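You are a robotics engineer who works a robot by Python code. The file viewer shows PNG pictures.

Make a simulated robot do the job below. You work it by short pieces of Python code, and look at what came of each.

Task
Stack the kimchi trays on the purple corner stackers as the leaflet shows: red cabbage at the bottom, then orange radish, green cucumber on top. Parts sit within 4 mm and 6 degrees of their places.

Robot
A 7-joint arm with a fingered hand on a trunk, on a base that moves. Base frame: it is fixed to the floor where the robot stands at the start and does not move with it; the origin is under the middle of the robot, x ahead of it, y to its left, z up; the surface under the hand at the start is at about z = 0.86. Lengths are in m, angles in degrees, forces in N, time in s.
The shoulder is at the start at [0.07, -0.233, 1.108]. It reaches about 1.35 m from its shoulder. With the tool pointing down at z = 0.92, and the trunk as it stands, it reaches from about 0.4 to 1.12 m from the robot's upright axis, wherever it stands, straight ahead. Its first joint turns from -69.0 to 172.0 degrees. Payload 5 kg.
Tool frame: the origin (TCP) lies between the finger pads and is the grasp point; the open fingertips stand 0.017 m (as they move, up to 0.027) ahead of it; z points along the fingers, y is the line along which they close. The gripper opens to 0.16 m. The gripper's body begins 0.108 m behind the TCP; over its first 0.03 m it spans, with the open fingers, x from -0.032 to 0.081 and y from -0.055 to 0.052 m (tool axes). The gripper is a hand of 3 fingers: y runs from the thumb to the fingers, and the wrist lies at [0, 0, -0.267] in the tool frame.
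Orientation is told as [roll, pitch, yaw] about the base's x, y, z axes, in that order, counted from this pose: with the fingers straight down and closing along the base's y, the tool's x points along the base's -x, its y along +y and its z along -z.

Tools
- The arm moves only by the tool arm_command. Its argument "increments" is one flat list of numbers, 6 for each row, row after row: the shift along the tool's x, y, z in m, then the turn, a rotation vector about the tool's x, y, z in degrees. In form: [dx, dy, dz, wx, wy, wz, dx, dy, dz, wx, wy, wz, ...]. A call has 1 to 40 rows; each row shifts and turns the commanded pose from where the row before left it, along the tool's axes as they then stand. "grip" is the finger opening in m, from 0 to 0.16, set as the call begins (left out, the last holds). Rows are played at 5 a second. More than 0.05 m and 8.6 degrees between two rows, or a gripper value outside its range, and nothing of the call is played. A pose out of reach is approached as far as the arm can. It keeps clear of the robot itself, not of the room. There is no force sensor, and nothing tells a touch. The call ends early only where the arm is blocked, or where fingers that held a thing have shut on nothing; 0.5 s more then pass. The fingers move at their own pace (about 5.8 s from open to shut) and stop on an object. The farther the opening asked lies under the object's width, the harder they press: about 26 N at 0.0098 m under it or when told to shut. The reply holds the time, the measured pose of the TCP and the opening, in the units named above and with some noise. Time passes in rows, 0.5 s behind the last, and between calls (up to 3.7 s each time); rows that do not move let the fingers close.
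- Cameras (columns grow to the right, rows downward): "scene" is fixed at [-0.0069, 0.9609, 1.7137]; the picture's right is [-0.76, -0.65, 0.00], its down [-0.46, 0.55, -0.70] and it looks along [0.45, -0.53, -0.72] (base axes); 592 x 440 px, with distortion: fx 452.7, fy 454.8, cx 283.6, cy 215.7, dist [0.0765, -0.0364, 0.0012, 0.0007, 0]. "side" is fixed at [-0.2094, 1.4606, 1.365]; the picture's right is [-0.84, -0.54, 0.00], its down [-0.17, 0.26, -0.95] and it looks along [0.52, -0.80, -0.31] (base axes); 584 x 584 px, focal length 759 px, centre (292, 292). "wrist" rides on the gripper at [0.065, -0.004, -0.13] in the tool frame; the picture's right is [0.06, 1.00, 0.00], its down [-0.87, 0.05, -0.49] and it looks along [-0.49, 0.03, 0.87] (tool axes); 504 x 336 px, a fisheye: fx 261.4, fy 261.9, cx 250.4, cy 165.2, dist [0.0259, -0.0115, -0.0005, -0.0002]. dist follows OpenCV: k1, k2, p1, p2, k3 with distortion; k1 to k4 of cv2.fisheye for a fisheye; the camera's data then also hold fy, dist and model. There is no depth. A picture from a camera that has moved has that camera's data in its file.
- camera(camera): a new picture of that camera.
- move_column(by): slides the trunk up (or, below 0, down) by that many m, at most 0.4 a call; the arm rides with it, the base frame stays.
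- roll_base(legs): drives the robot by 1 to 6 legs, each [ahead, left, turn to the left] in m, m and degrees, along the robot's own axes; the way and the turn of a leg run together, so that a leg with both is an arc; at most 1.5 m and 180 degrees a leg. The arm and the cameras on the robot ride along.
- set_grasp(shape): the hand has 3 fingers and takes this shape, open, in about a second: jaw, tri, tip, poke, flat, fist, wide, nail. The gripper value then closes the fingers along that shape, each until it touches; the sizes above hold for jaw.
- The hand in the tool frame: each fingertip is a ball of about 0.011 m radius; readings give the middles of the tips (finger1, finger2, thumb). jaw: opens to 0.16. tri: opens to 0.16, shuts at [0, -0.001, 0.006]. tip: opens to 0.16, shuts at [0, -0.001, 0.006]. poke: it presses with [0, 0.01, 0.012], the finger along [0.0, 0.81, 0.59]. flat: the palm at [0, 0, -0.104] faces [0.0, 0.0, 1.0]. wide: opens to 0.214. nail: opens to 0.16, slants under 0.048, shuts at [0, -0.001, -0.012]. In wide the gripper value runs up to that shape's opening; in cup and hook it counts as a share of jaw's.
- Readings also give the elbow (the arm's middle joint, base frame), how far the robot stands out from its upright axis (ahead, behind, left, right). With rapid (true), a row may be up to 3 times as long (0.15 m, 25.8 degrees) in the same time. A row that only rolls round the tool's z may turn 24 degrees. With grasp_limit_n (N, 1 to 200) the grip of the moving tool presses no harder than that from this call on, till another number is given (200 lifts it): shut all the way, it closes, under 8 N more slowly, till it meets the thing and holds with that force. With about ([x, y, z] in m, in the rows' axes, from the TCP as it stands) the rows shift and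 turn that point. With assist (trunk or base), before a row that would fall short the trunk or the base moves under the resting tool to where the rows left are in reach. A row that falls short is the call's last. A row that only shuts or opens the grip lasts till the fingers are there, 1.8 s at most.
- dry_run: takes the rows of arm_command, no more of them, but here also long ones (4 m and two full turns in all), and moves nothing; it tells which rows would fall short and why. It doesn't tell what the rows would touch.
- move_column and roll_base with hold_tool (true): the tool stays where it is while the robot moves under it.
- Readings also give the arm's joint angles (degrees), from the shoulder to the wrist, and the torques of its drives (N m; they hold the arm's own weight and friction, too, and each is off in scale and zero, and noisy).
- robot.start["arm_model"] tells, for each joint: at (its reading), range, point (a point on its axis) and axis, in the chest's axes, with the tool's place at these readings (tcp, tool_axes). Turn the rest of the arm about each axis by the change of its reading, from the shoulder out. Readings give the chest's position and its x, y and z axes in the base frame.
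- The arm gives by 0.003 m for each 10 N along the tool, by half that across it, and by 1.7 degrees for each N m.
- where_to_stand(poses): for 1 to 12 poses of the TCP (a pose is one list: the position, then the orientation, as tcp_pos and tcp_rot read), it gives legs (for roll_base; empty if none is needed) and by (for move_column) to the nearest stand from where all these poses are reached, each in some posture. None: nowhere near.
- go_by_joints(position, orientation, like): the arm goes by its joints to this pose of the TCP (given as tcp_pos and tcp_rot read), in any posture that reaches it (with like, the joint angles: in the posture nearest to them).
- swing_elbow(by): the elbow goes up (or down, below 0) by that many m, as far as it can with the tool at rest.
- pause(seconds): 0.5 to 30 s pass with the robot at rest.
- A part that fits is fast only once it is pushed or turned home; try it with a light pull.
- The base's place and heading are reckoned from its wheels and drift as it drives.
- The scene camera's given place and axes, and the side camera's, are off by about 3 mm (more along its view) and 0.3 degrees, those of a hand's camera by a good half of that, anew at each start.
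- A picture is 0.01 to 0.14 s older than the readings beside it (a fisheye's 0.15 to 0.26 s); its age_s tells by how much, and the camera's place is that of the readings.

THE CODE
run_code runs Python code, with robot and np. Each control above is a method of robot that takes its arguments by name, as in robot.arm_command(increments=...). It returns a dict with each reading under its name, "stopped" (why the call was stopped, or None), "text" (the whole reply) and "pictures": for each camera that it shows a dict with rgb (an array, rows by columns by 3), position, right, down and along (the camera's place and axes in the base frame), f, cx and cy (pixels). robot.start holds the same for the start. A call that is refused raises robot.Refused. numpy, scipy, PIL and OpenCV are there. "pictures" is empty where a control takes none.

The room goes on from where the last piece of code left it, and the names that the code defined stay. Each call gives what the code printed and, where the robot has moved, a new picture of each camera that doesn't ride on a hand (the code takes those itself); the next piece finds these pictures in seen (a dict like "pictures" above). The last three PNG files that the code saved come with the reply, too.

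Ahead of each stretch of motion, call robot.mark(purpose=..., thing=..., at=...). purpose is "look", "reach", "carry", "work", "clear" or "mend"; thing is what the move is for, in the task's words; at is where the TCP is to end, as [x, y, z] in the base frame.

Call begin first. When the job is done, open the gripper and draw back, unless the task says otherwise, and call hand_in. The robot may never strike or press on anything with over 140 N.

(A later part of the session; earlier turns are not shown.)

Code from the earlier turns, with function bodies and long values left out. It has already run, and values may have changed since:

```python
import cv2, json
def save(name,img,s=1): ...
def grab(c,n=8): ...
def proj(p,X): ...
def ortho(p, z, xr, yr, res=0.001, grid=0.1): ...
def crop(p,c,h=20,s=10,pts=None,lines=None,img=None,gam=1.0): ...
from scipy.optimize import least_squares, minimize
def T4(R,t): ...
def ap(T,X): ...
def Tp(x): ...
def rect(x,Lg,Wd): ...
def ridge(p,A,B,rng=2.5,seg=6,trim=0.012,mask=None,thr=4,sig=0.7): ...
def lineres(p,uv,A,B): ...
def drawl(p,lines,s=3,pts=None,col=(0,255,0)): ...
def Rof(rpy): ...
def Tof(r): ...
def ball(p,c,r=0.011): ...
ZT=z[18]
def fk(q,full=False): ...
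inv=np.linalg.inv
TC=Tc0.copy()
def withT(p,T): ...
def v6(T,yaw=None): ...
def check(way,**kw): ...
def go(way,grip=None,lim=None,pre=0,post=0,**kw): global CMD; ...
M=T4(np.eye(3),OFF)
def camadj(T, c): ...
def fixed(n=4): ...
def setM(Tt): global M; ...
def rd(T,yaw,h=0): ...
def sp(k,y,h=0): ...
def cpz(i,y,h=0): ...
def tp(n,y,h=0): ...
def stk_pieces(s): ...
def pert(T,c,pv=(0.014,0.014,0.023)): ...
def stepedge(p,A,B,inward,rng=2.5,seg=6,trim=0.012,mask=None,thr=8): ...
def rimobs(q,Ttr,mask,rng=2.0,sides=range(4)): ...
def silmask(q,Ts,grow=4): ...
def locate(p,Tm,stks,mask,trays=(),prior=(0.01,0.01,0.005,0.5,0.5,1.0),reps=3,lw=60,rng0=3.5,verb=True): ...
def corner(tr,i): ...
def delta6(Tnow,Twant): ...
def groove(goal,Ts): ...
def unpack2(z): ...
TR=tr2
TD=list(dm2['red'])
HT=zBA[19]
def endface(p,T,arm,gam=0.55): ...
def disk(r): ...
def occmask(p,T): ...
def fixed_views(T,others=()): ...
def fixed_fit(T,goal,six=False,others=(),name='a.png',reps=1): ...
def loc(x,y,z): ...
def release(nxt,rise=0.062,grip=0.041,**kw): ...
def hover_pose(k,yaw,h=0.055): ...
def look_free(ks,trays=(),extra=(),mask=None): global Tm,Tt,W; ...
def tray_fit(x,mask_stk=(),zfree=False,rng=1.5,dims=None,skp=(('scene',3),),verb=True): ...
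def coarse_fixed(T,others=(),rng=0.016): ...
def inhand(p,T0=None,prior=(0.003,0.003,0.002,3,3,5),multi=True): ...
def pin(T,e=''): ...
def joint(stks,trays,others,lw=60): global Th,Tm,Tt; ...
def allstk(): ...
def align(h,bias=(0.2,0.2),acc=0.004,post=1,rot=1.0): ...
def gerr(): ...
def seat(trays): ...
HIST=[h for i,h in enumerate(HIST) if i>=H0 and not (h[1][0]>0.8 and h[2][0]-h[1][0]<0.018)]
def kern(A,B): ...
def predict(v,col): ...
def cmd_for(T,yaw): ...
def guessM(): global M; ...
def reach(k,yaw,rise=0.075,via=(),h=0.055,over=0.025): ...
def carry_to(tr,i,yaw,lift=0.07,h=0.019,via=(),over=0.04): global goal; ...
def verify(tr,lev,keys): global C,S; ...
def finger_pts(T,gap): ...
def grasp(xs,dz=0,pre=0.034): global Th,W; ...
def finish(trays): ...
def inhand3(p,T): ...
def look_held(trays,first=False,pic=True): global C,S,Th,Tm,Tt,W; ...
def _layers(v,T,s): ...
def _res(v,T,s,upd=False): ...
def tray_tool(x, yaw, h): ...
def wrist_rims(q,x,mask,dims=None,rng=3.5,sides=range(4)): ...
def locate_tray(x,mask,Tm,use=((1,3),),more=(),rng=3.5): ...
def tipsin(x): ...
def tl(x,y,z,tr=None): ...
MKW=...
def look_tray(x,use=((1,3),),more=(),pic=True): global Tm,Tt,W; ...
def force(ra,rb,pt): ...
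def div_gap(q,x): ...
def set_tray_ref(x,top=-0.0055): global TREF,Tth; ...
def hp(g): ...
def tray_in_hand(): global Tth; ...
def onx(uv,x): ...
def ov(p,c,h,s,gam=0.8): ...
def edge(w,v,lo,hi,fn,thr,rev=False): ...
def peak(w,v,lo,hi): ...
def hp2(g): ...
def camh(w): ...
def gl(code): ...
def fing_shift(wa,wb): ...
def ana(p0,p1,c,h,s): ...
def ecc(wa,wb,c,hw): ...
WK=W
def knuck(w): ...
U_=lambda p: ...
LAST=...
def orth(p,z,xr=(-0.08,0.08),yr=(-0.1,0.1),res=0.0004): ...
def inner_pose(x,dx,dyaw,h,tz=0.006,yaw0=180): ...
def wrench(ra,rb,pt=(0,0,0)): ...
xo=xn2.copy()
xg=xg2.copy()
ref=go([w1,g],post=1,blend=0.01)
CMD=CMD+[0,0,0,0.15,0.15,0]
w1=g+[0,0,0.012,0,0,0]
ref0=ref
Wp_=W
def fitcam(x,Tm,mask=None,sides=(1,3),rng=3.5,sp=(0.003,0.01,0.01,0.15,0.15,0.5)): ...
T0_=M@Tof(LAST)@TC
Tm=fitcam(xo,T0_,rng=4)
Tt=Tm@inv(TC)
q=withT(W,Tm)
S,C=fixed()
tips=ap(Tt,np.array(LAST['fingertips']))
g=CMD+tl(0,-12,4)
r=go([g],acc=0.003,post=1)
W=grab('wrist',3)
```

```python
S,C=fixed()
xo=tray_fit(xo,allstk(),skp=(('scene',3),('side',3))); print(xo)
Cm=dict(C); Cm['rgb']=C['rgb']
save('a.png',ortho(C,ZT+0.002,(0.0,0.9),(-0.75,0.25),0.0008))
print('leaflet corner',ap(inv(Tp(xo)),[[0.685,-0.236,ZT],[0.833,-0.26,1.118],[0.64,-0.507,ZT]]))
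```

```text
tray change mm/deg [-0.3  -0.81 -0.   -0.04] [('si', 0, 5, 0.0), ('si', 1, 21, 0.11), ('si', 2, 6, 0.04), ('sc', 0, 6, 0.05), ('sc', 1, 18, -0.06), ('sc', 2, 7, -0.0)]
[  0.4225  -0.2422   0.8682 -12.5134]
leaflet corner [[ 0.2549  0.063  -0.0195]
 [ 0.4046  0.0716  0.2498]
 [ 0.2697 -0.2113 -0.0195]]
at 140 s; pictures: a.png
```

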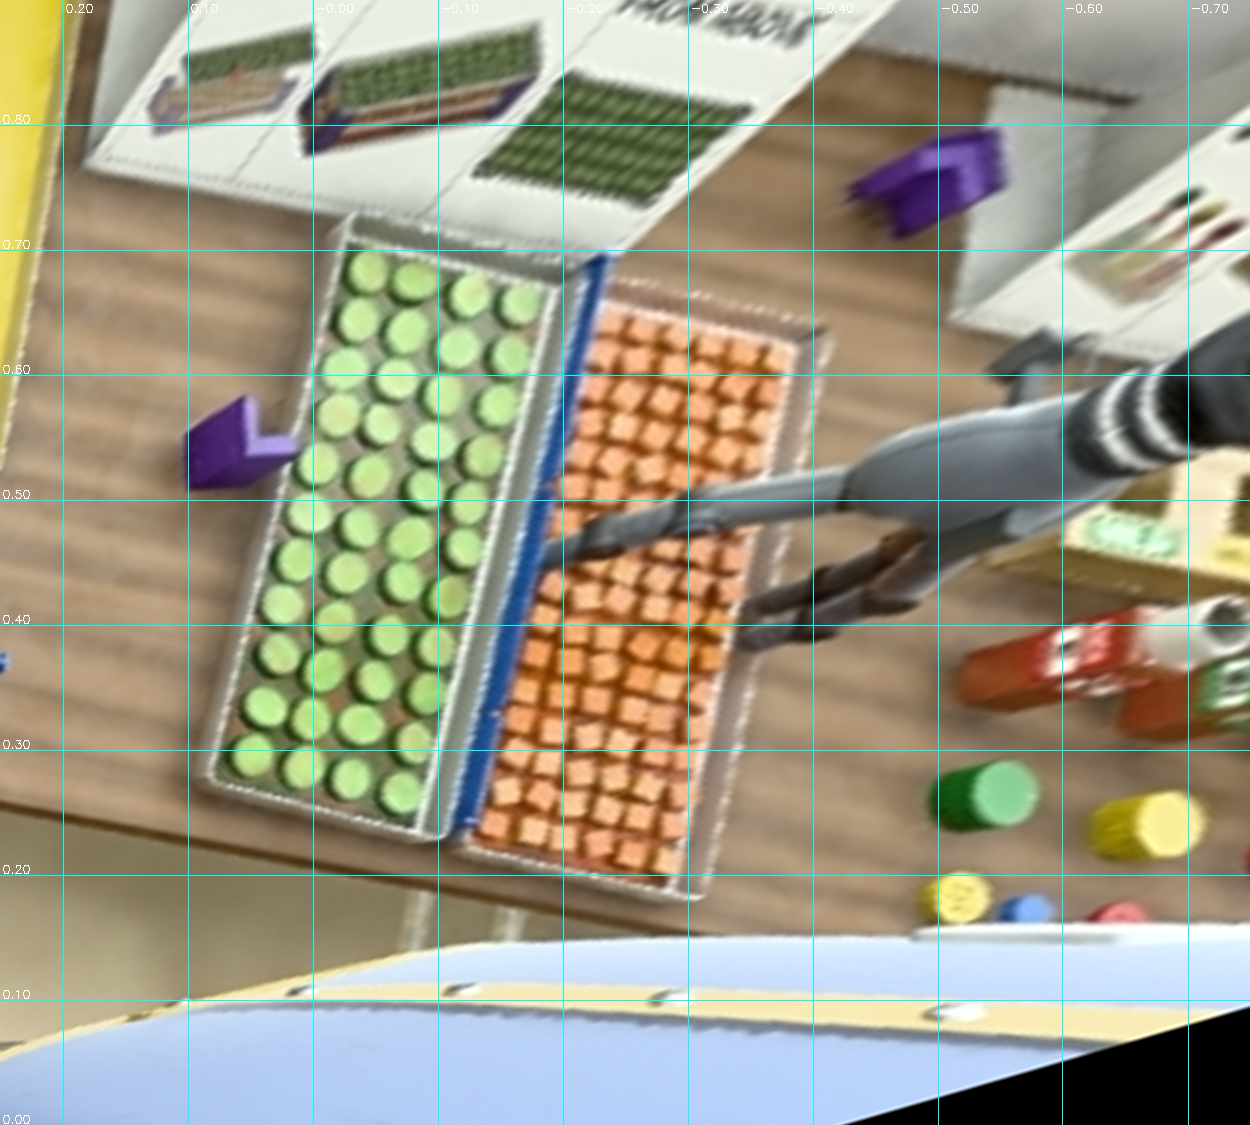

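```python
def pose_for(pt_tool,p_map,yaw):
    R=Rof([0,0,yaw]); return T4(R,np.array(p_map)-R@np.array(pt_tool))
def trayp(x,a,b,h): return ap(Tp(x),[[a*1e-3,b*1e-3,h*1e-3-HT]])[0]
yaw=163.6; th=(0,-0.0865,0.005)
g0=cmd_for(pose_for(th,trayp(xo,250,40,14.5),yaw),170.)
d_=tl(-128*np.cos(np.radians(22)),-128*np.sin(np.radians(22)),0)
g1=cmd_for(pose_for(th,trayp(xo,250,40,14.5)+d_[:3],yaw),170.)
w1=CMD+tl(0,0,27); w2=g0+[0,0,0.028,0,0,0]
print(CMD,w1,w2,g0,g1)
robot.mark(purpose='mend',thing='orange radish tray',at=g0[:3].tolist())
ref=go([w1,w2,g0],blend=0.012,post=1)
guessM(); Tt=M@Tof(LAST); tipsin(xo)
W=grab('wrist',3); Tm=fitcam(xo,Tt@TC,sides=(0,1),rng=4); Tt=Tm@inv(TC); tipsin(xo)
q=withT(W,Tm); save('c.png',drawl(q,[rect(xo,*TD)]+[ball(q,t) for t in ap(Tt,np.array(LAST['fingertips']))],3))
```

```text
[  0.408   -0.2337   0.8833   0.       0.     163.6575] [  0.408   -0.2337   0.9103   0.       0.     163.6575] [  0.6411  -0.3226   0.9045   0.       0.     163.6686] [  0.6411  -0.3226   0.8765   0.       0.     163.6686] [  0.5168  -0.3446   0.8764   0.       0.     163.6755]
12 rows t 143.2 stop None tcp [  0.6414  -0.3211   0.8768   0.      -0.3    163.8   ] err mm/deg [ 0.25  1.51  0.35  0.   -0.3   0.13] gap 0.149
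  q [87.9, 80.2, -115.6, 81.3, -62.7, 3.4, -148.8] tq [27.09, 2.26, 17.67, -1.73, -0.08, 0.01, -0.16] elbow [0.2615, -0.3564, 1.4379] trunk [-0.85, 0.09]
  tips [[0.0154, 0.085, 0.0067], [-0.0151, 0.0861, 0.0065], [-0.0002, -0.0858, 0.0053]]
tips in tray frame (z over its bottom) mm [[254.8, -132.6, 11.6], [224.3, -131.6, 11.9], [250.8, 38.9, 13.0]]
rims [(0, 34), (1, 17)] [ 0.01  0.41 -0.22 -0.49  1.    0.27]
tips in tray frame (z over its bottom) mm [[255.6, -131.6, 11.7], [225.1, -130.7, 12.6], [250.8, 39.9, 11.2]]
at 143 s; pictures: scene, side, c.png
```

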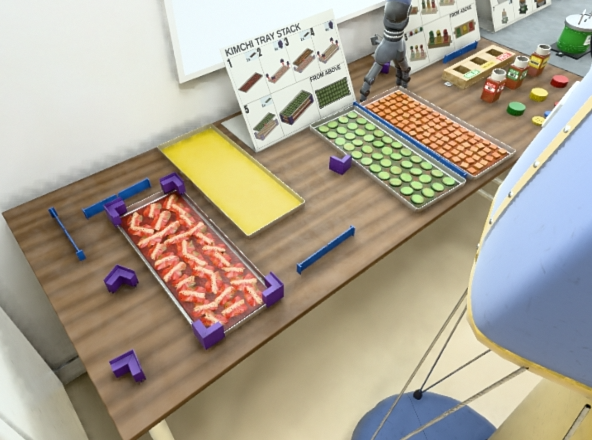

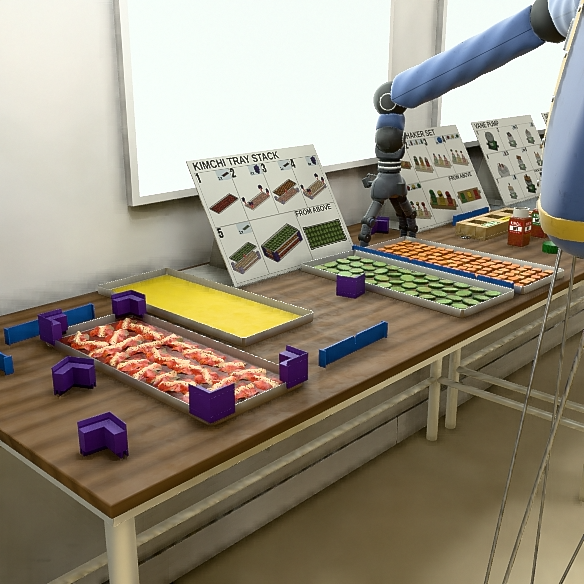

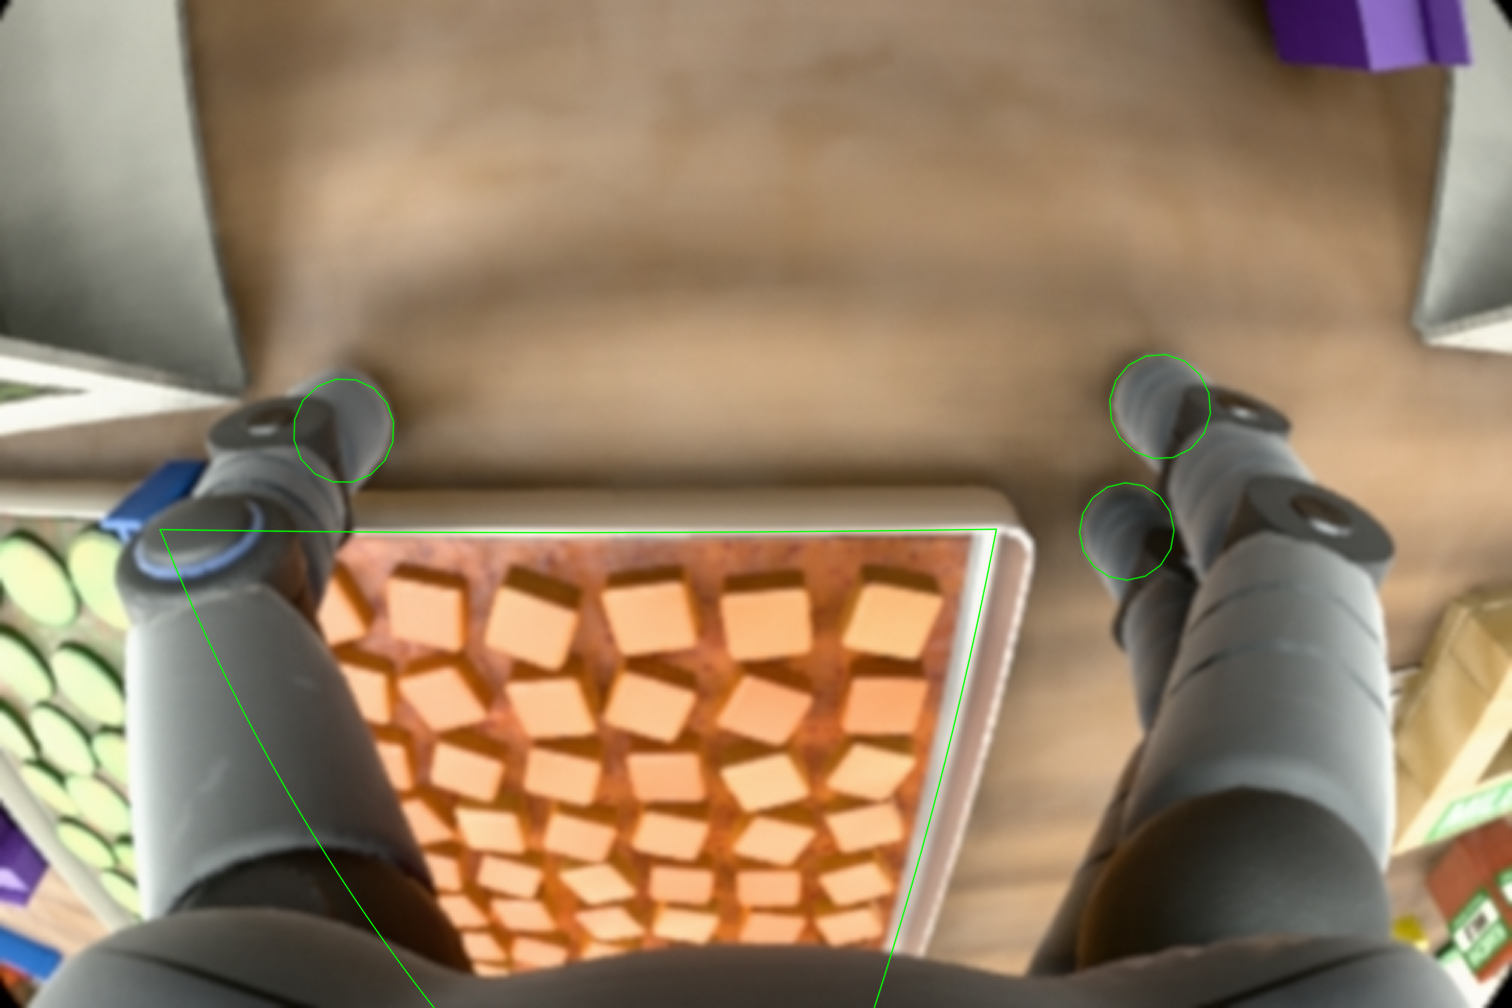

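```python
S,C=fixed(); SK=(('scene',3),('side',3))
xo=tray_fit(xo+np.r_[tl(0,-5,0)[:3],0],allstk(),skp=SK,rng=2); print(xo)
guessM(); Tm=fitcam(xo,M@Tof(LAST)@TC,sides=(0,1),rng=4); Tt=Tm@inv(TC); X=tipsin(xo)
g1=CMD+tl(-105,-42,3)
robot.mark(purpose='mend',thing='orange radish tray',at=g1[:3].tolist())
r=go([CMD+tl(-6,2,3),g1],vmax=0.02,acc=0.005,blend=0.005,post=1); print('F',np.round(force(ref,r,[th]),1),wrench(ref,r,th))
S,C=fixed(); W=grab('wrist',3)
xn=tray_fit(xo+np.r_[tl(-100,-24,0)[:3],-4],allstk(),skp=SK,rng=4); xn=tray_fit(xn,allstk(),skp=SK); print(xn)
save('a.png',crop(C,(430,135),105,6,lines=[rect(xn,*TD),rect(xg,*TD)]))
guessM(); save('c.png',drawl(withT(W,M@Tof(LAST)@TC),[rect(xn,*TD)],2))
```

```text
tray change mm/deg [-3.08 -4.29 -0.    0.12] [('si', 0, 6, 0.2), ('si', 1, 25, 0.08), ('si', 2, 6, 0.19), ('sc', 0, 6, 0.18), ('sc', 1, 21, -0.09), ('sc', 2, 7, 0.01)]
[  0.4183  -0.2514   0.8682 -12.3964]
rims [(0, 36), (1, 21)] [-0.2   0.97  1.28 -0.1   0.11 -0.  ]
tips in tray frame (z over its bottom) mm [[256.3, -122.3, 13.0], [225.8, -121.2, 13.4], [252.6, 49.2, 14.1]]
11 rows t 145.6 stop None tcp [  0.5304  -0.3402   0.8804   0.       0.     163.2   ] err mm/deg [ 0.82  0.89  0.95  0.    0.   -0.47] gap 0.1495
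  q [85.9, 91.8, -113.0, 93.7, -62.9, -1.9, -148.7] tq [14.26, 5.15, 14.66, -0.63, -1.77, 0.14, -0.77] elbow [0.1518, -0.398, 1.4438] trunk [-0.85, 0.09]
  tips [[0.0154, 0.085, 0.0067], [-0.0151, 0.0861, 0.0065], [-0.0005, -0.087, 0.0056]]
F [ 4.7 -0.9  5.3] (array([7.6, 0.3, 4.5]), array([-0.33,  1.22,  0.01]))
tray change mm/deg [ 2.02 -4.22 -0.    1.1 ] [('si', 0, 7, 0.03), ('si', 1, 22, 0.09), ('si', 2, 1, 0.25), ('sc', 0, 6, -0.02), ('sc', 1, 18, -0.05)]
tray change mm/deg [ 0.31 -0.14 -0.    0.01] [('si', 0, 7, 0.07), ('si', 1, 22, 0.09), ('si', 2, 1, 0.17), ('sc', 0, 6, 0.04), ('sc', 1, 18, -0.04), ('sc', 2, 1, 0.46)]
[  0.3178  -0.2578   0.8682 -15.2908]
at 146 s; pictures: scene, side, a.png, c.png
```

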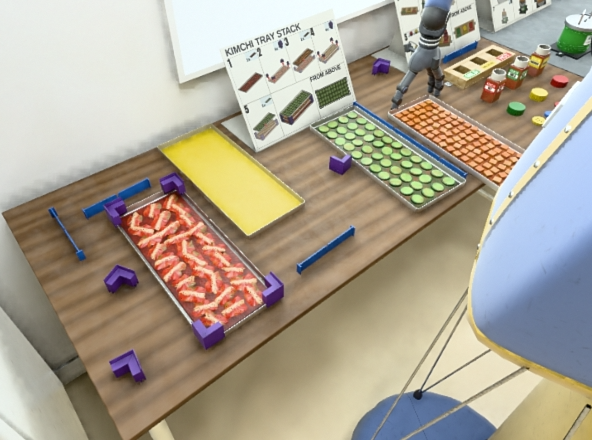

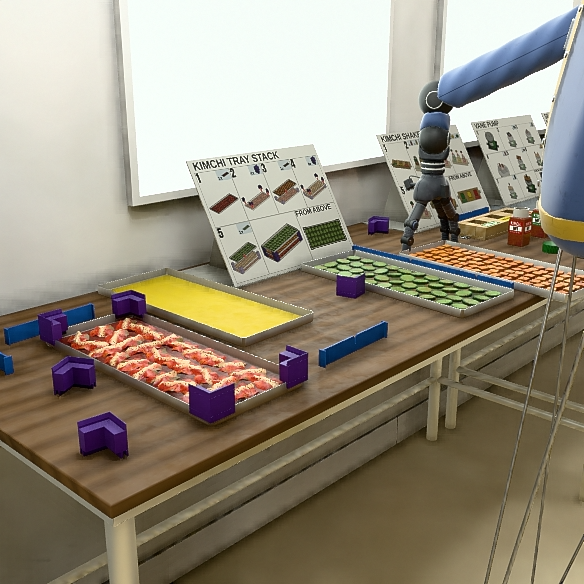

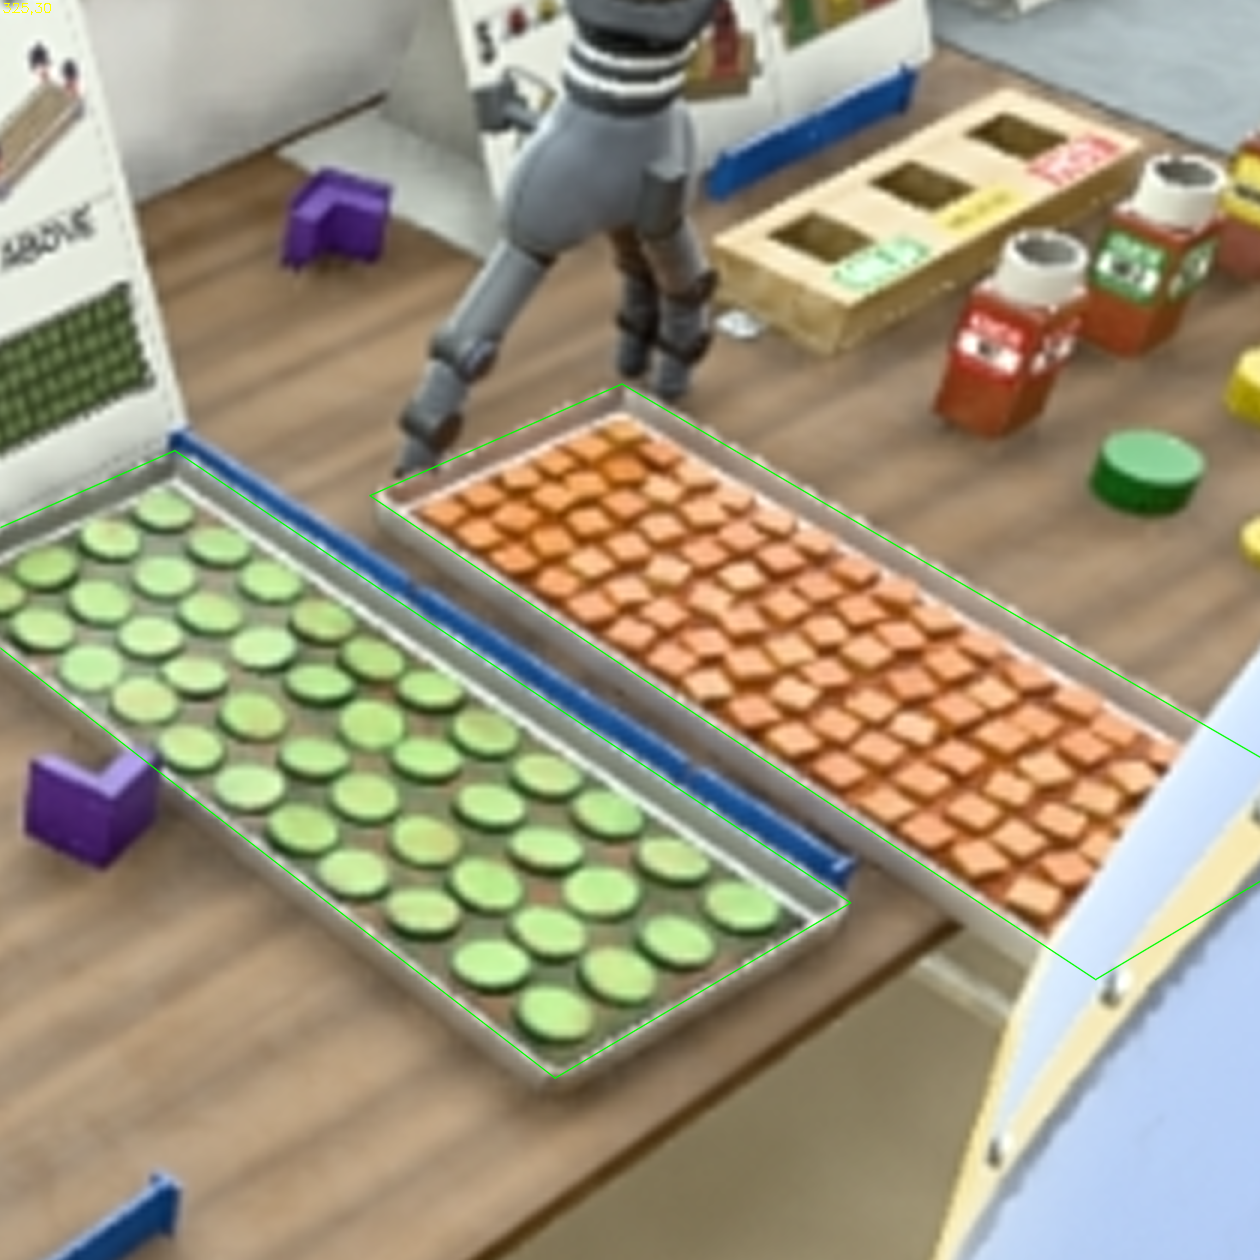

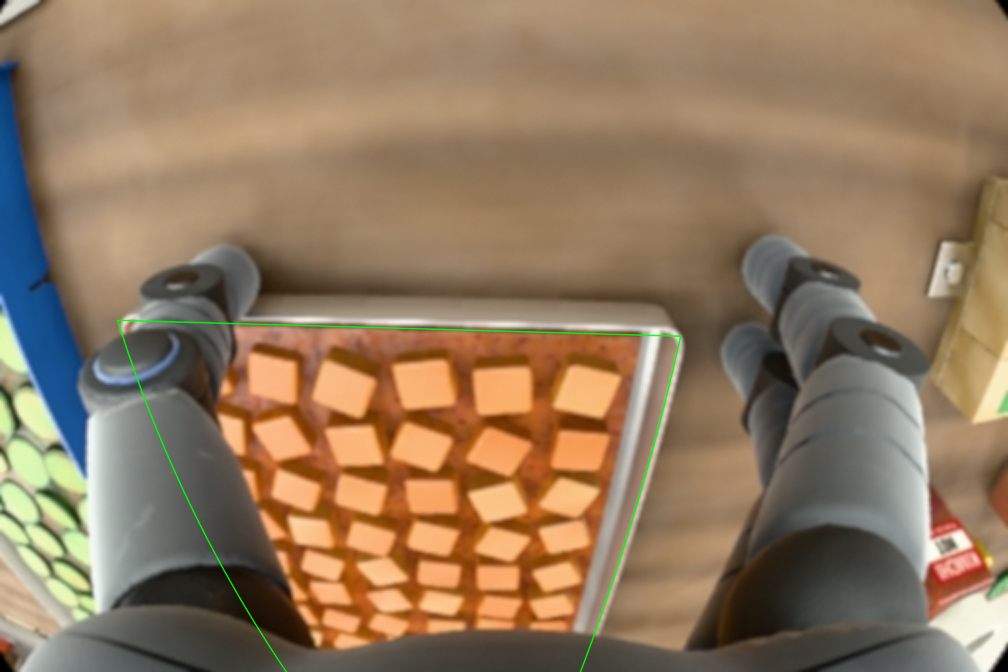

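```python
xo=xn.copy(); TR['org']=xo.copy()
def mid_pose(x,h_tcp,dx=0.): return T4(Rof([0,0,x[3]+180]),trayp(x,dx,0,h_tcp))
def look2(x,sides=(1,3),learn=True,pic=True,rng=4):
    global W,Tm,Tt
    guessM(); W=grab('wrist',4); Tm=fitcam(x,M@Tof(LAST)@TC,sides=sides,rng=rng); Tt=Tm@inv(TC)
    if learn: setM(Tt)
    X=tipsin(x); q=withT(W,Tm); v=v6(inv(Tp(x))@Tt,180.); print('tool in tray',np.round(v*[1e3,1e3,1e3,1,1,1]+[0,0,HT*1e3,0,0,-180],2))
    if pic: save('c.png',drawl(q,[rect(x,*TD)]+[ball(q,t) for t in ap(Tt,np.array(LAST['fingertips']))],3))
    return X,v*[1e3,1e3,1e3,1,1,1]+[0,0,HT*1e3,0,0,-180]
g=cmd_for(mid_pose(xo,28),170.)
w1=CMD+tl(5,0,30); w2=g+[0,0,0.012,0,0,0]+tl(15,0,0)
robot.mark(purpose='reach',thing='orange radish tray',at=(g[:3]-[0,0,0.01]).tolist())
ref=go([w1,w2,g],grip=0.2,blend=0.012,post=1)
X,v=look2(xo)
```

```text
11 rows t 147.9 stop None tcp [  0.31    -0.241    0.8884   0.2     -0.1    165.3   ] err mm/deg [-2.5   0.8   3.87  0.2  -0.1   0.44] gap 0.2017
  q [84.8, 109.3, -117.3, 123.3, -61.7, -16.0, -142.6] tq [1.04, 4.62, 14.79, 3.54, -0.28, -0.04, -0.29] elbow [-0.0183, -0.4159, 1.4592] trunk [-0.85, 0.09]
  tips [[0.0158, 0.1095, -0.0068], [-0.0162, 0.1106, -0.0069], [0.0002, -0.1119, -0.0093]]
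rims [(1, 55), (3, 52)] [ 0.06  2.66  0.86 -0.02 -0.1  -0.59]
map - tcp reading [  5.76 -14.29  -8.57  -0.01   0.11  -0.87]
tips in tray frame (z over its bottom) mm [[12.6, -107.7, 38.3], [-19.4, -108.7, 38.4], [-1.9, 113.8, 40.1]]
tool in tray [-2.65  1.83 31.15  0.19  0.01 -0.28]
at 148 s; pictures: scene, side, c.png
```

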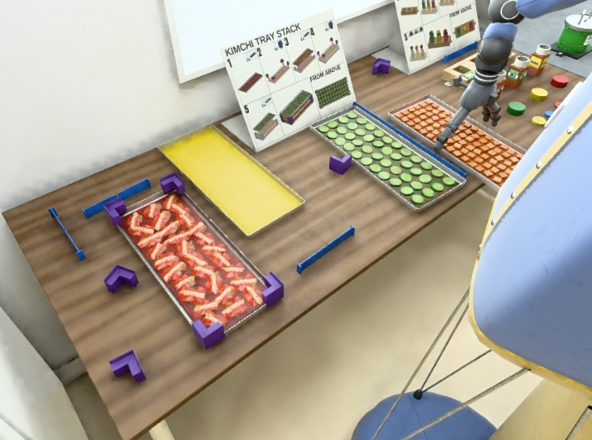

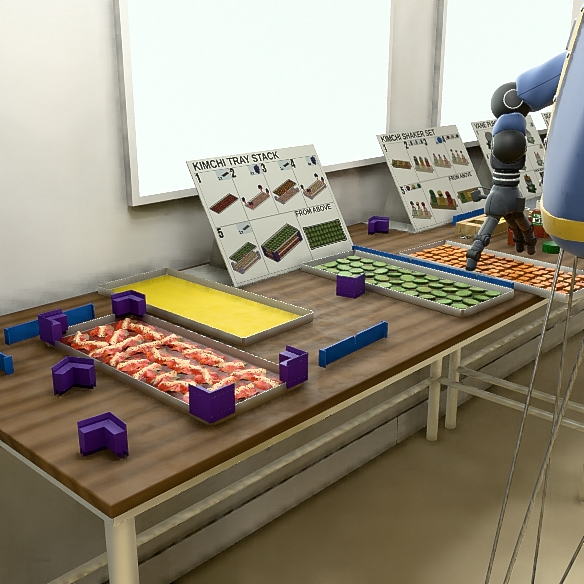

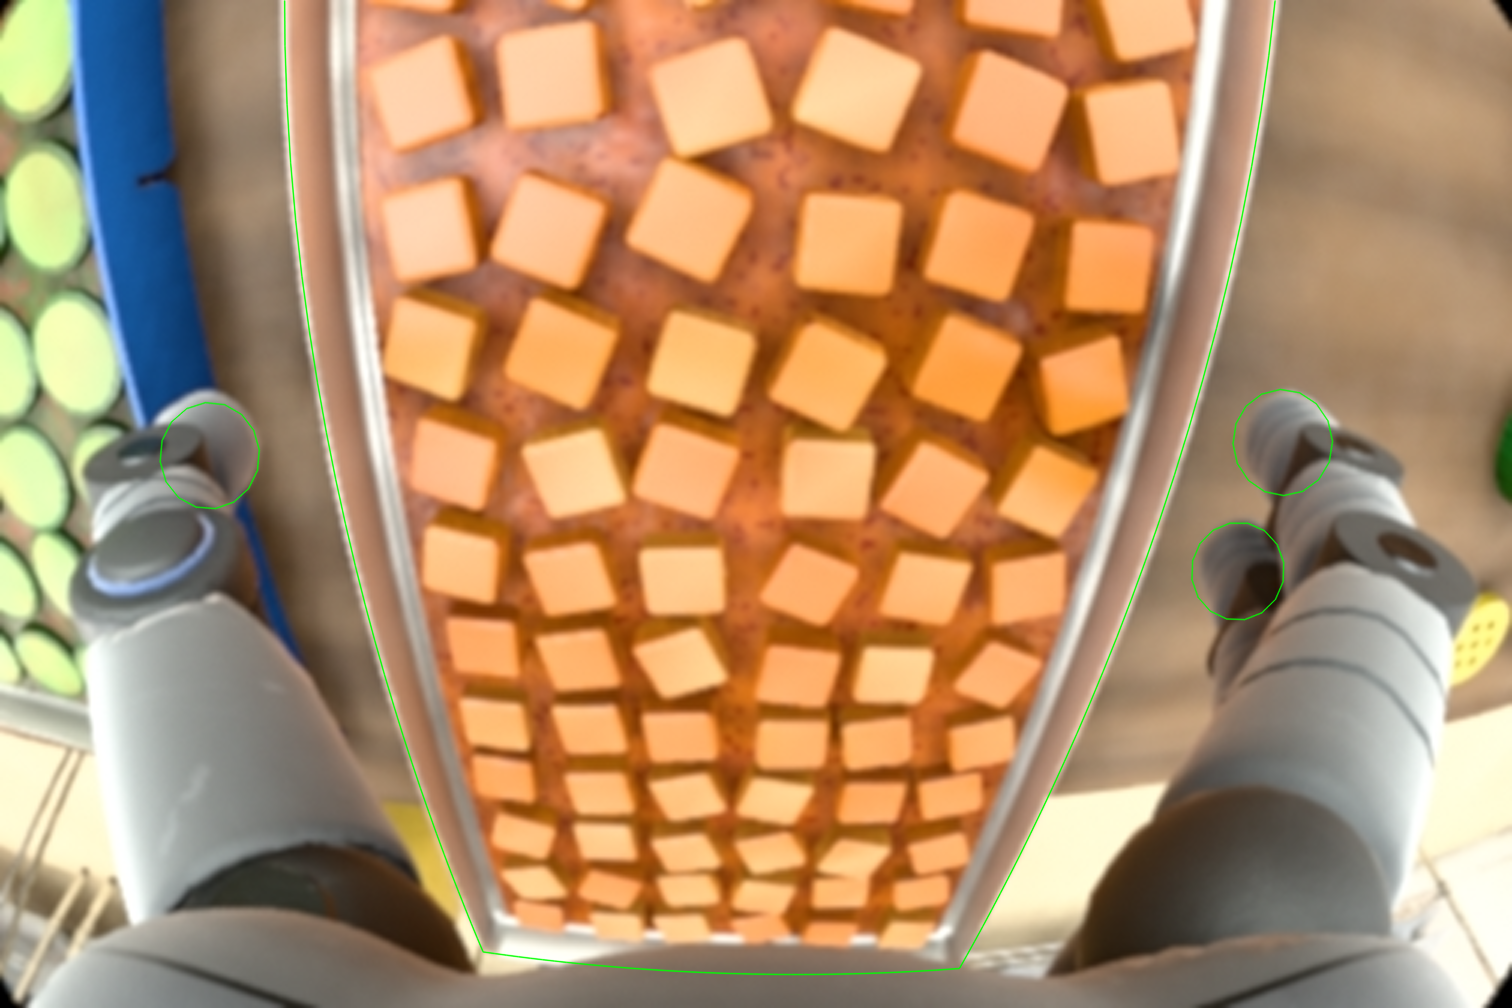

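```python
def cube_rows(Tm_,x):
    qa=withT(W,inv(Tp(x))@Tm_); im=orth(qa,-0.0053,(-0.081,0.081),(-0.08,0.08)).astype(float); g_=im[...,2]
    g_=g_/cv2.GaussianBlur(g_,(0,0),35); pr=(g_>1).mean(1); xs_=np.arange(0.081,-0.081,-0.0004)[:len(pr)]
    best=max(((abs(np.sum((pr-pr.mean())*np.exp(2j*np.pi*xs_/p_))),p_) for p_ in np.arange(0.024,0.030,0.0001))); p_=best[1]
    ph=np.angle(np.sum((pr-pr.mean())*np.exp(2j*np.pi*xs_/p_))); c_=(ph/(2*np.pi)*p_)%p_-p_/2; print('pitch',p_,'middle gap at',c_*1e3); return c_*1e3
cx_=cube_rows(Tm,xo)
g=CMD+tl(cx_-0.7-v[0],-0.5-v[1],17.8-v[2])
r=go([g],grip=0.197,acc=0.004,post=1); ref=r
X,v=look2(xo,pic=False); cube_rows(Tm,xo); set_tray_ref(xo); Wopen=W; v_open=v.copy()
if 16.3<v[2]<19.3:
    r=go([CMD+[0,0,1e-5,0,0,0]],grip=0.160,lim=200,post=5)
    print('F',np.round(force(ref,r,[[0,0,0]]),1))
    W=grab('wrist',3); tray_in_hand(); Wcl=W; print(knuck(W))
    save('a.png',np.vstack([np.hstack([crop(w,(85,150),40,6),crop(w,(415,160),40,6)]) for w in (Wopen,Wcl,WK)]))
```

```text
pitch 0.02719999999999998 middle gap at -2.6414038309489385
5 rows t 149.0 stop None tcp [  0.3092  -0.243    0.8749   0.1     -0.1    165.2   ] err mm/deg [-2.02  0.86  3.73  0.1  -0.1   0.34] gap 0.1971
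  q [86.1, 108.8, -120.2, 122.1, -60.1, -16.5, -143.5] tq [0.33, 2.51, 14.61, 4.44, -0.07, 0.03, -0.2] elbow [-0.0162, -0.4144, 1.4516] trunk [-0.85, 0.09]
  tips [[0.0154, 0.1086, -0.0059], [-0.0152, 0.1083, -0.0063], [-0.0001, -0.1107, -0.0076]]
rims [(1, 40), (3, 36)] [ 0.01  0.39 -1.69  0.01  0.02  0.32]
map - tcp reading [  5.82 -14.63 -10.67  -0.    -0.02  -0.3 ]
tips in tray frame (z over its bottom) mm [[13.0, -109.2, 21.6], [-17.6, -109.0, 22.1], [-3.2, 110.1, 23.0]]
tool in tray [-2.74 -0.63 15.56  0.1  -0.12  0.19]
pitch 0.027099999999999982 middle gap at 1.4311893903147348
250 points
at 149 s; pictures: scene, side
```

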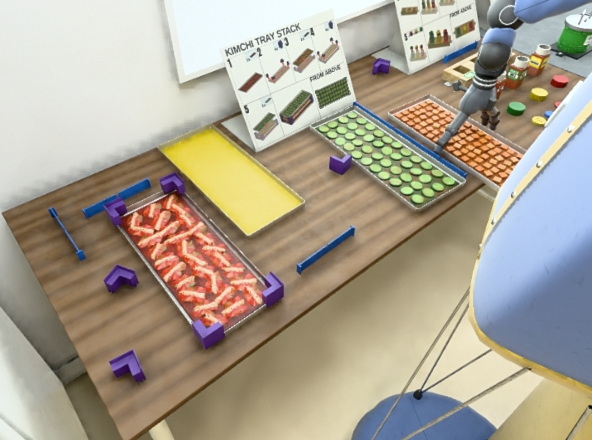

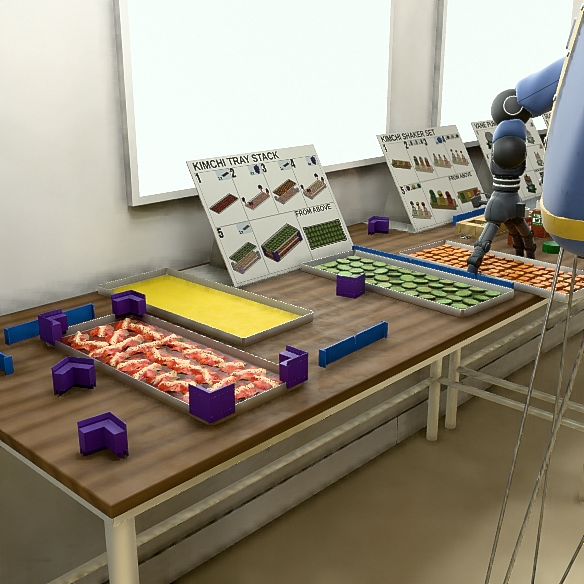

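```python
r=go([CMD+tl(4.0,0,3.3)],acc=0.004,post=2); ref=r
X,v=look2(xo,pic=False); cube_rows(Tm,xo); set_tray_ref(xo); Wopen=W; v_open=v.copy()
if 16.0<v[2]<19.3:
    r=go([CMD+[0,0,1e-5,0,0,0]],grip=0.160,lim=200,post=5)
    print('F',np.round(force(ref,r,[[0,0,0]]),1))
    W=grab('wrist',3); tray_in_hand(); Wcl=W; print(knuck(W))
    save('a.png',np.vstack([np.hstack([crop(w,(85,150),40,6),crop(w,(415,160),40,6)]) for w in (Wopen,Wcl,WK)]))
```

```text
5 rows t 150.1 stop None tcp [  0.3128  -0.2455   0.8768   0.1     -0.1    165.2   ] err mm/deg [-2.28 -0.58  2.33  0.1  -0.1   0.34] gap 0.1972
  q [86.0, 108.7, -119.7, 121.9, -60.4, -16.1, -143.6] tq [0.98, 3.43, 14.48, 4.29, -0.14, -0.16, -0.43] elbow [-0.0129, -0.4159, 1.4534] trunk [-0.85, 0.09]
  tips [[0.0154, 0.1086, -0.0059], [-0.0152, 0.1083, -0.0063], [-0.0001, -0.1107, -0.0076]]
rims [(1, 42), (3, 36)] [ 0.02  0.69 -1.    0.    0.01  0.21]
map - tcp reading [  5.87 -14.24 -10.57  -0.    -0.01  -0.29]
tips in tray frame (z over its bottom) mm [[17.1, -110.2, 23.6], [-13.5, -110.0, 24.1], [0.9, 109.0, 25.0]]
tool in tray [ 1.33 -1.7  17.55  0.1  -0.11  0.2 ]
pitch 0.027099999999999982 middle gap at 1.3869018634191792
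250 points
6 rows t 152.1 stop None tcp [  0.3134  -0.2436   0.8768   0.       0.     165.2   ] err mm/deg [-1.68  1.32  2.32  0.    0.    0.34] gap 0.1883
  q [86.1, 108.8, -119.6, 121.9, -60.4, -16.0, -143.6] tq [-0.13, 3.57, 13.33, 3.63, -0.27, -0.47, -0.25] elbow [-0.0138, -0.4151, 1.4512] trunk [-0.85, 0.09]
  tips [[0.0152, 0.102, -0.0017], [-0.0151, 0.1018, -0.0017], [-0.0003, -0.1051, -0.0023]]
F [-0.   1.1  3.4]
tray slip in hand mm/deg [-0.01 -0.52 -0.74 -0.12  0.07 -0.01] med px 0.06
{'t_dist': [-0.18, 0.06], 't_mid': [-0.1, 0.11], 'f_dist': [0.67, 0.47], 'f_mid': [0.53, 0.7]}
at 152 s; pictures: scene, side, a.png
```

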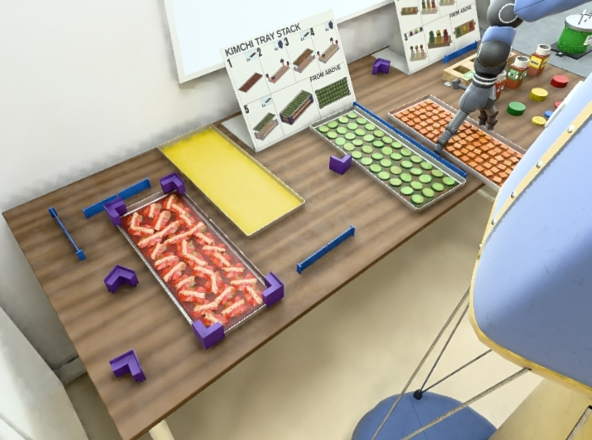

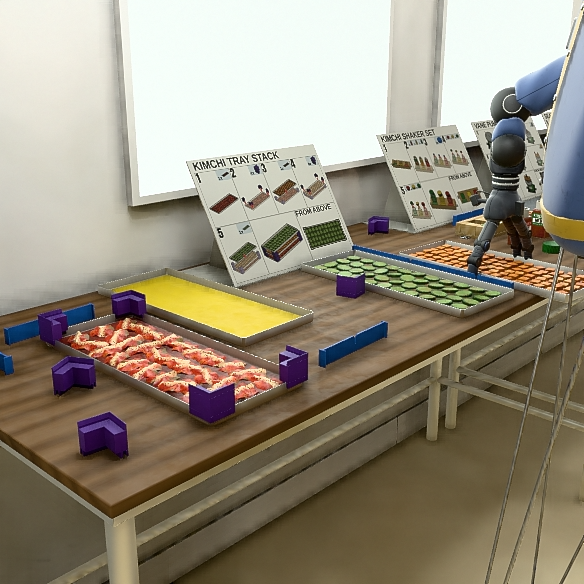

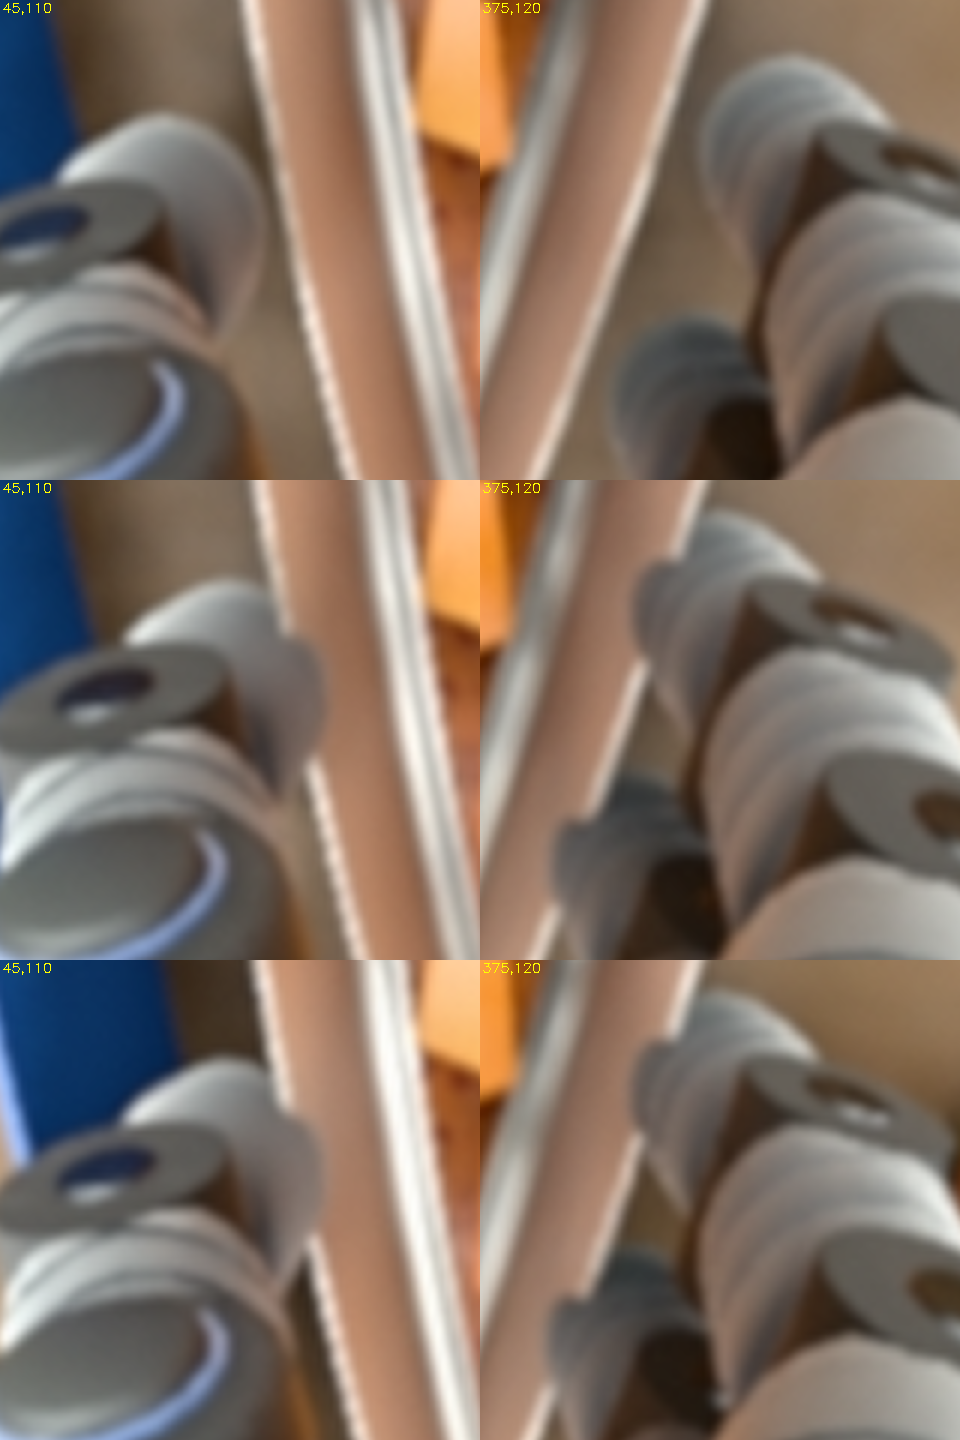

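```python
robot.mark(purpose='carry',thing='orange radish tray',at=(CMD[:3]+[0,0,0.014]).tolist())
z_grip=CMD[2]; Wl=[]
for dz_ in (0.005,0.002,0.002,0.002,0.003):
    r=go([CMD+[0,0,dz_,0,0,0]],acc=0.002,post=1)
    print('F',np.round(force(ref,r,[[0,0,0]]),1))
    W=grab('wrist',2); s=tray_in_hand(); Wl.append(W); print(knuck(W))
    if s[2]<-0.0028: break
```

```text
4 rows t 153.0 stop None tcp [  0.3127  -0.2441   0.8774   0.      -0.1    165.2   ] err mm/deg [-2.38  0.82 -2.08  0.   -0.1   0.34] gap 0.188
  q [85.9, 108.8, -119.3, 122.1, -60.6, -16.0, -143.5] tq [3.07, 3.49, 17.45, 4.25, -0.15, -0.06, -0.3] elbow [-0.0138, -0.4151, 1.4512] trunk [-0.85, 0.09]
  tips [[0.0152, 0.102, -0.0017], [-0.0151, 0.1018, -0.0017], [-0.0004, -0.1044, -0.0025]]
F [ 0.  -0.1 -8.1]
tray slip in hand mm/deg [-0.   -0.52 -1.47 -0.11 -0.03  0.  ] med px 0.07
{'t_dist': [0.35, -0.08], 't_mid': [0.05, 0.1], 'f_dist': [0.31, 0.33], 'f_mid': [0.29, 0.58]}
3 rows t 154.1 stop None tcp [  0.3129  -0.2437   0.8811  -0.4     -0.2    165.3   ] err mm/deg [-2.18  1.22 -0.38 -0.4  -0.2   0.44] gap 0.1875
  q [85.9, 109.1, -118.8, 122.3, -61.0, -15.7, -143.5] tq [1.23, 1.95, 13.97, 5.58, 0.1, -0.04, -0.19] elbow [-0.0154, -0.4168, 1.4552] trunk [-0.85, 0.09]
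  tips [[0.0152, 0.102, -0.0017], [-0.0145, 0.1013, -0.0007], [-0.0009, -0.1026, -0.0021]]
F [-0.4 -1.   1.1]
tray slip in hand mm/deg [ 0.08 -0.92 -3.22 -0.02 -0.02  0.01] med px 0.08
{'t_dist': [1.18, -0.25], 't_mid': [0.27, -0.02], 'f_dist': [0.24, 0.35], 'f_mid': [0.38, 0.66]}
at 154 s; pictures: scene, side
```

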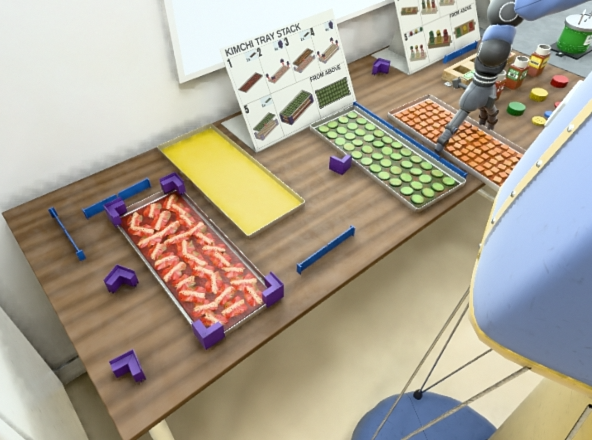

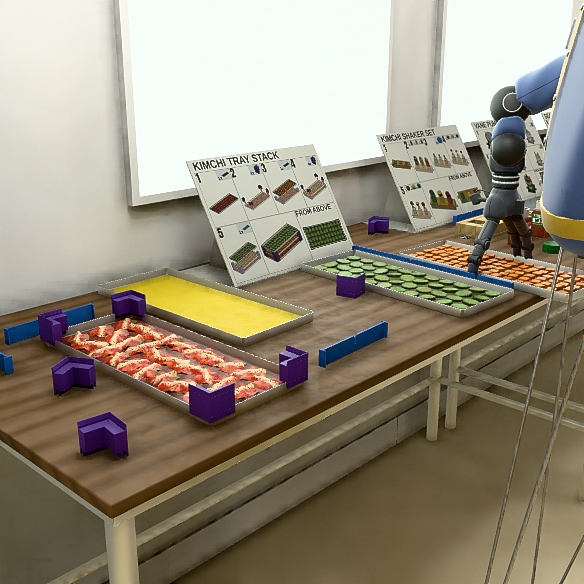

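```python
S,C=fixed(); X,v=look2(xo,pic=False,learn=False)
def ring(z,ry,rx=None): a=np.linspace(0,2*np.pi,25); rx=rx or ry; return ap(Tt,np.c_[rx*np.cos(a),ry*np.sin(a),np.full(25,z)])
L_=[ap(Tt,[[0,0,0],[0,0,-0.4]])]+[ring(z,0.05) for z in (-0.108,-0.167,-0.212,-0.267,-0.32)]
cs=proj(S,ap(Tt,[[0,0,-0.19]]))[0]; cc=proj(C,ap(Tt,[[0,0,-0.15]]))[0]
save('a.png',np.hstack([crop(S,cs,85,6)[:,200:-200],crop(S,cs,85,6,lines=L_)[:,200:-200]]))
save('b.png',np.hstack([crop(C,cc,70,6),crop(C,cc,70,6,lines=L_)]))
T_,ps,ax=fk(LAST['joint angles'],True); print(np.round(ap(inv(T_),ps),3)); print(np.round(ax@T_[:3,:3],2))
for pose in ([0.125,-0.225,0.88,-90,0,89],[0.575,0.555,0.93,-90,0,134],[0.575,0.555,0.98,-90,0,134]):
    print(robot.where_to_stand(poses=[pose])['text'][:400])
    print(check([np.array(pose)+[0,0,0.1,0,0,0],pose])[:600])
```

```text
rims [(1, 43), (3, 41)] [-0.02 -0.88 -1.92 -0.02 -0.07  0.05]
tips in tray frame (z over its bottom) mm [[16.8, -103.3, 21.7], [-12.9, -102.7, 20.8], [0.0, 101.3, 23.6]]
tool in tray [ 1.23 -1.32 20.76 -0.4  -0.12  0.19]
[[-0.428 -0.372 -0.574]
 [-0.387 -0.294 -0.574]
 [-0.362 -0.128 -0.578]
 [-0.272  0.257 -0.566]
 [ 0.015  0.02  -0.357]
 [ 0.    -0.    -0.267]
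 [ 0.    -0.    -0.212]]
[[ 0.46  0.89  0.  ]
 [-0.06  0.03  1.  ]
 [ 0.15  0.99 -0.02]
 [ 0.53 -0.1  -0.84]
 [ 0.57  0.77  0.27]
 [ 0.8  -0.59 -0.  ]
 [-0.    0.    1.  ]]
legs: []
by: 0.0
would fall short: row 14, 15, 16, 17, 18, 19, 20 (row 14: joint 2, 3 at its end (1 is at the shoulder); short by 0.014 m and 8.0 degrees; another posture of the arm reaches the last pose; with assist the robot looks for a place from which the rows are in reach)
legs: []
by: 0.0
every row is in reach
legs: []
by: 0.0
every row is in reach
at 154 s; pictures: scene, side, a.png, b.png
```

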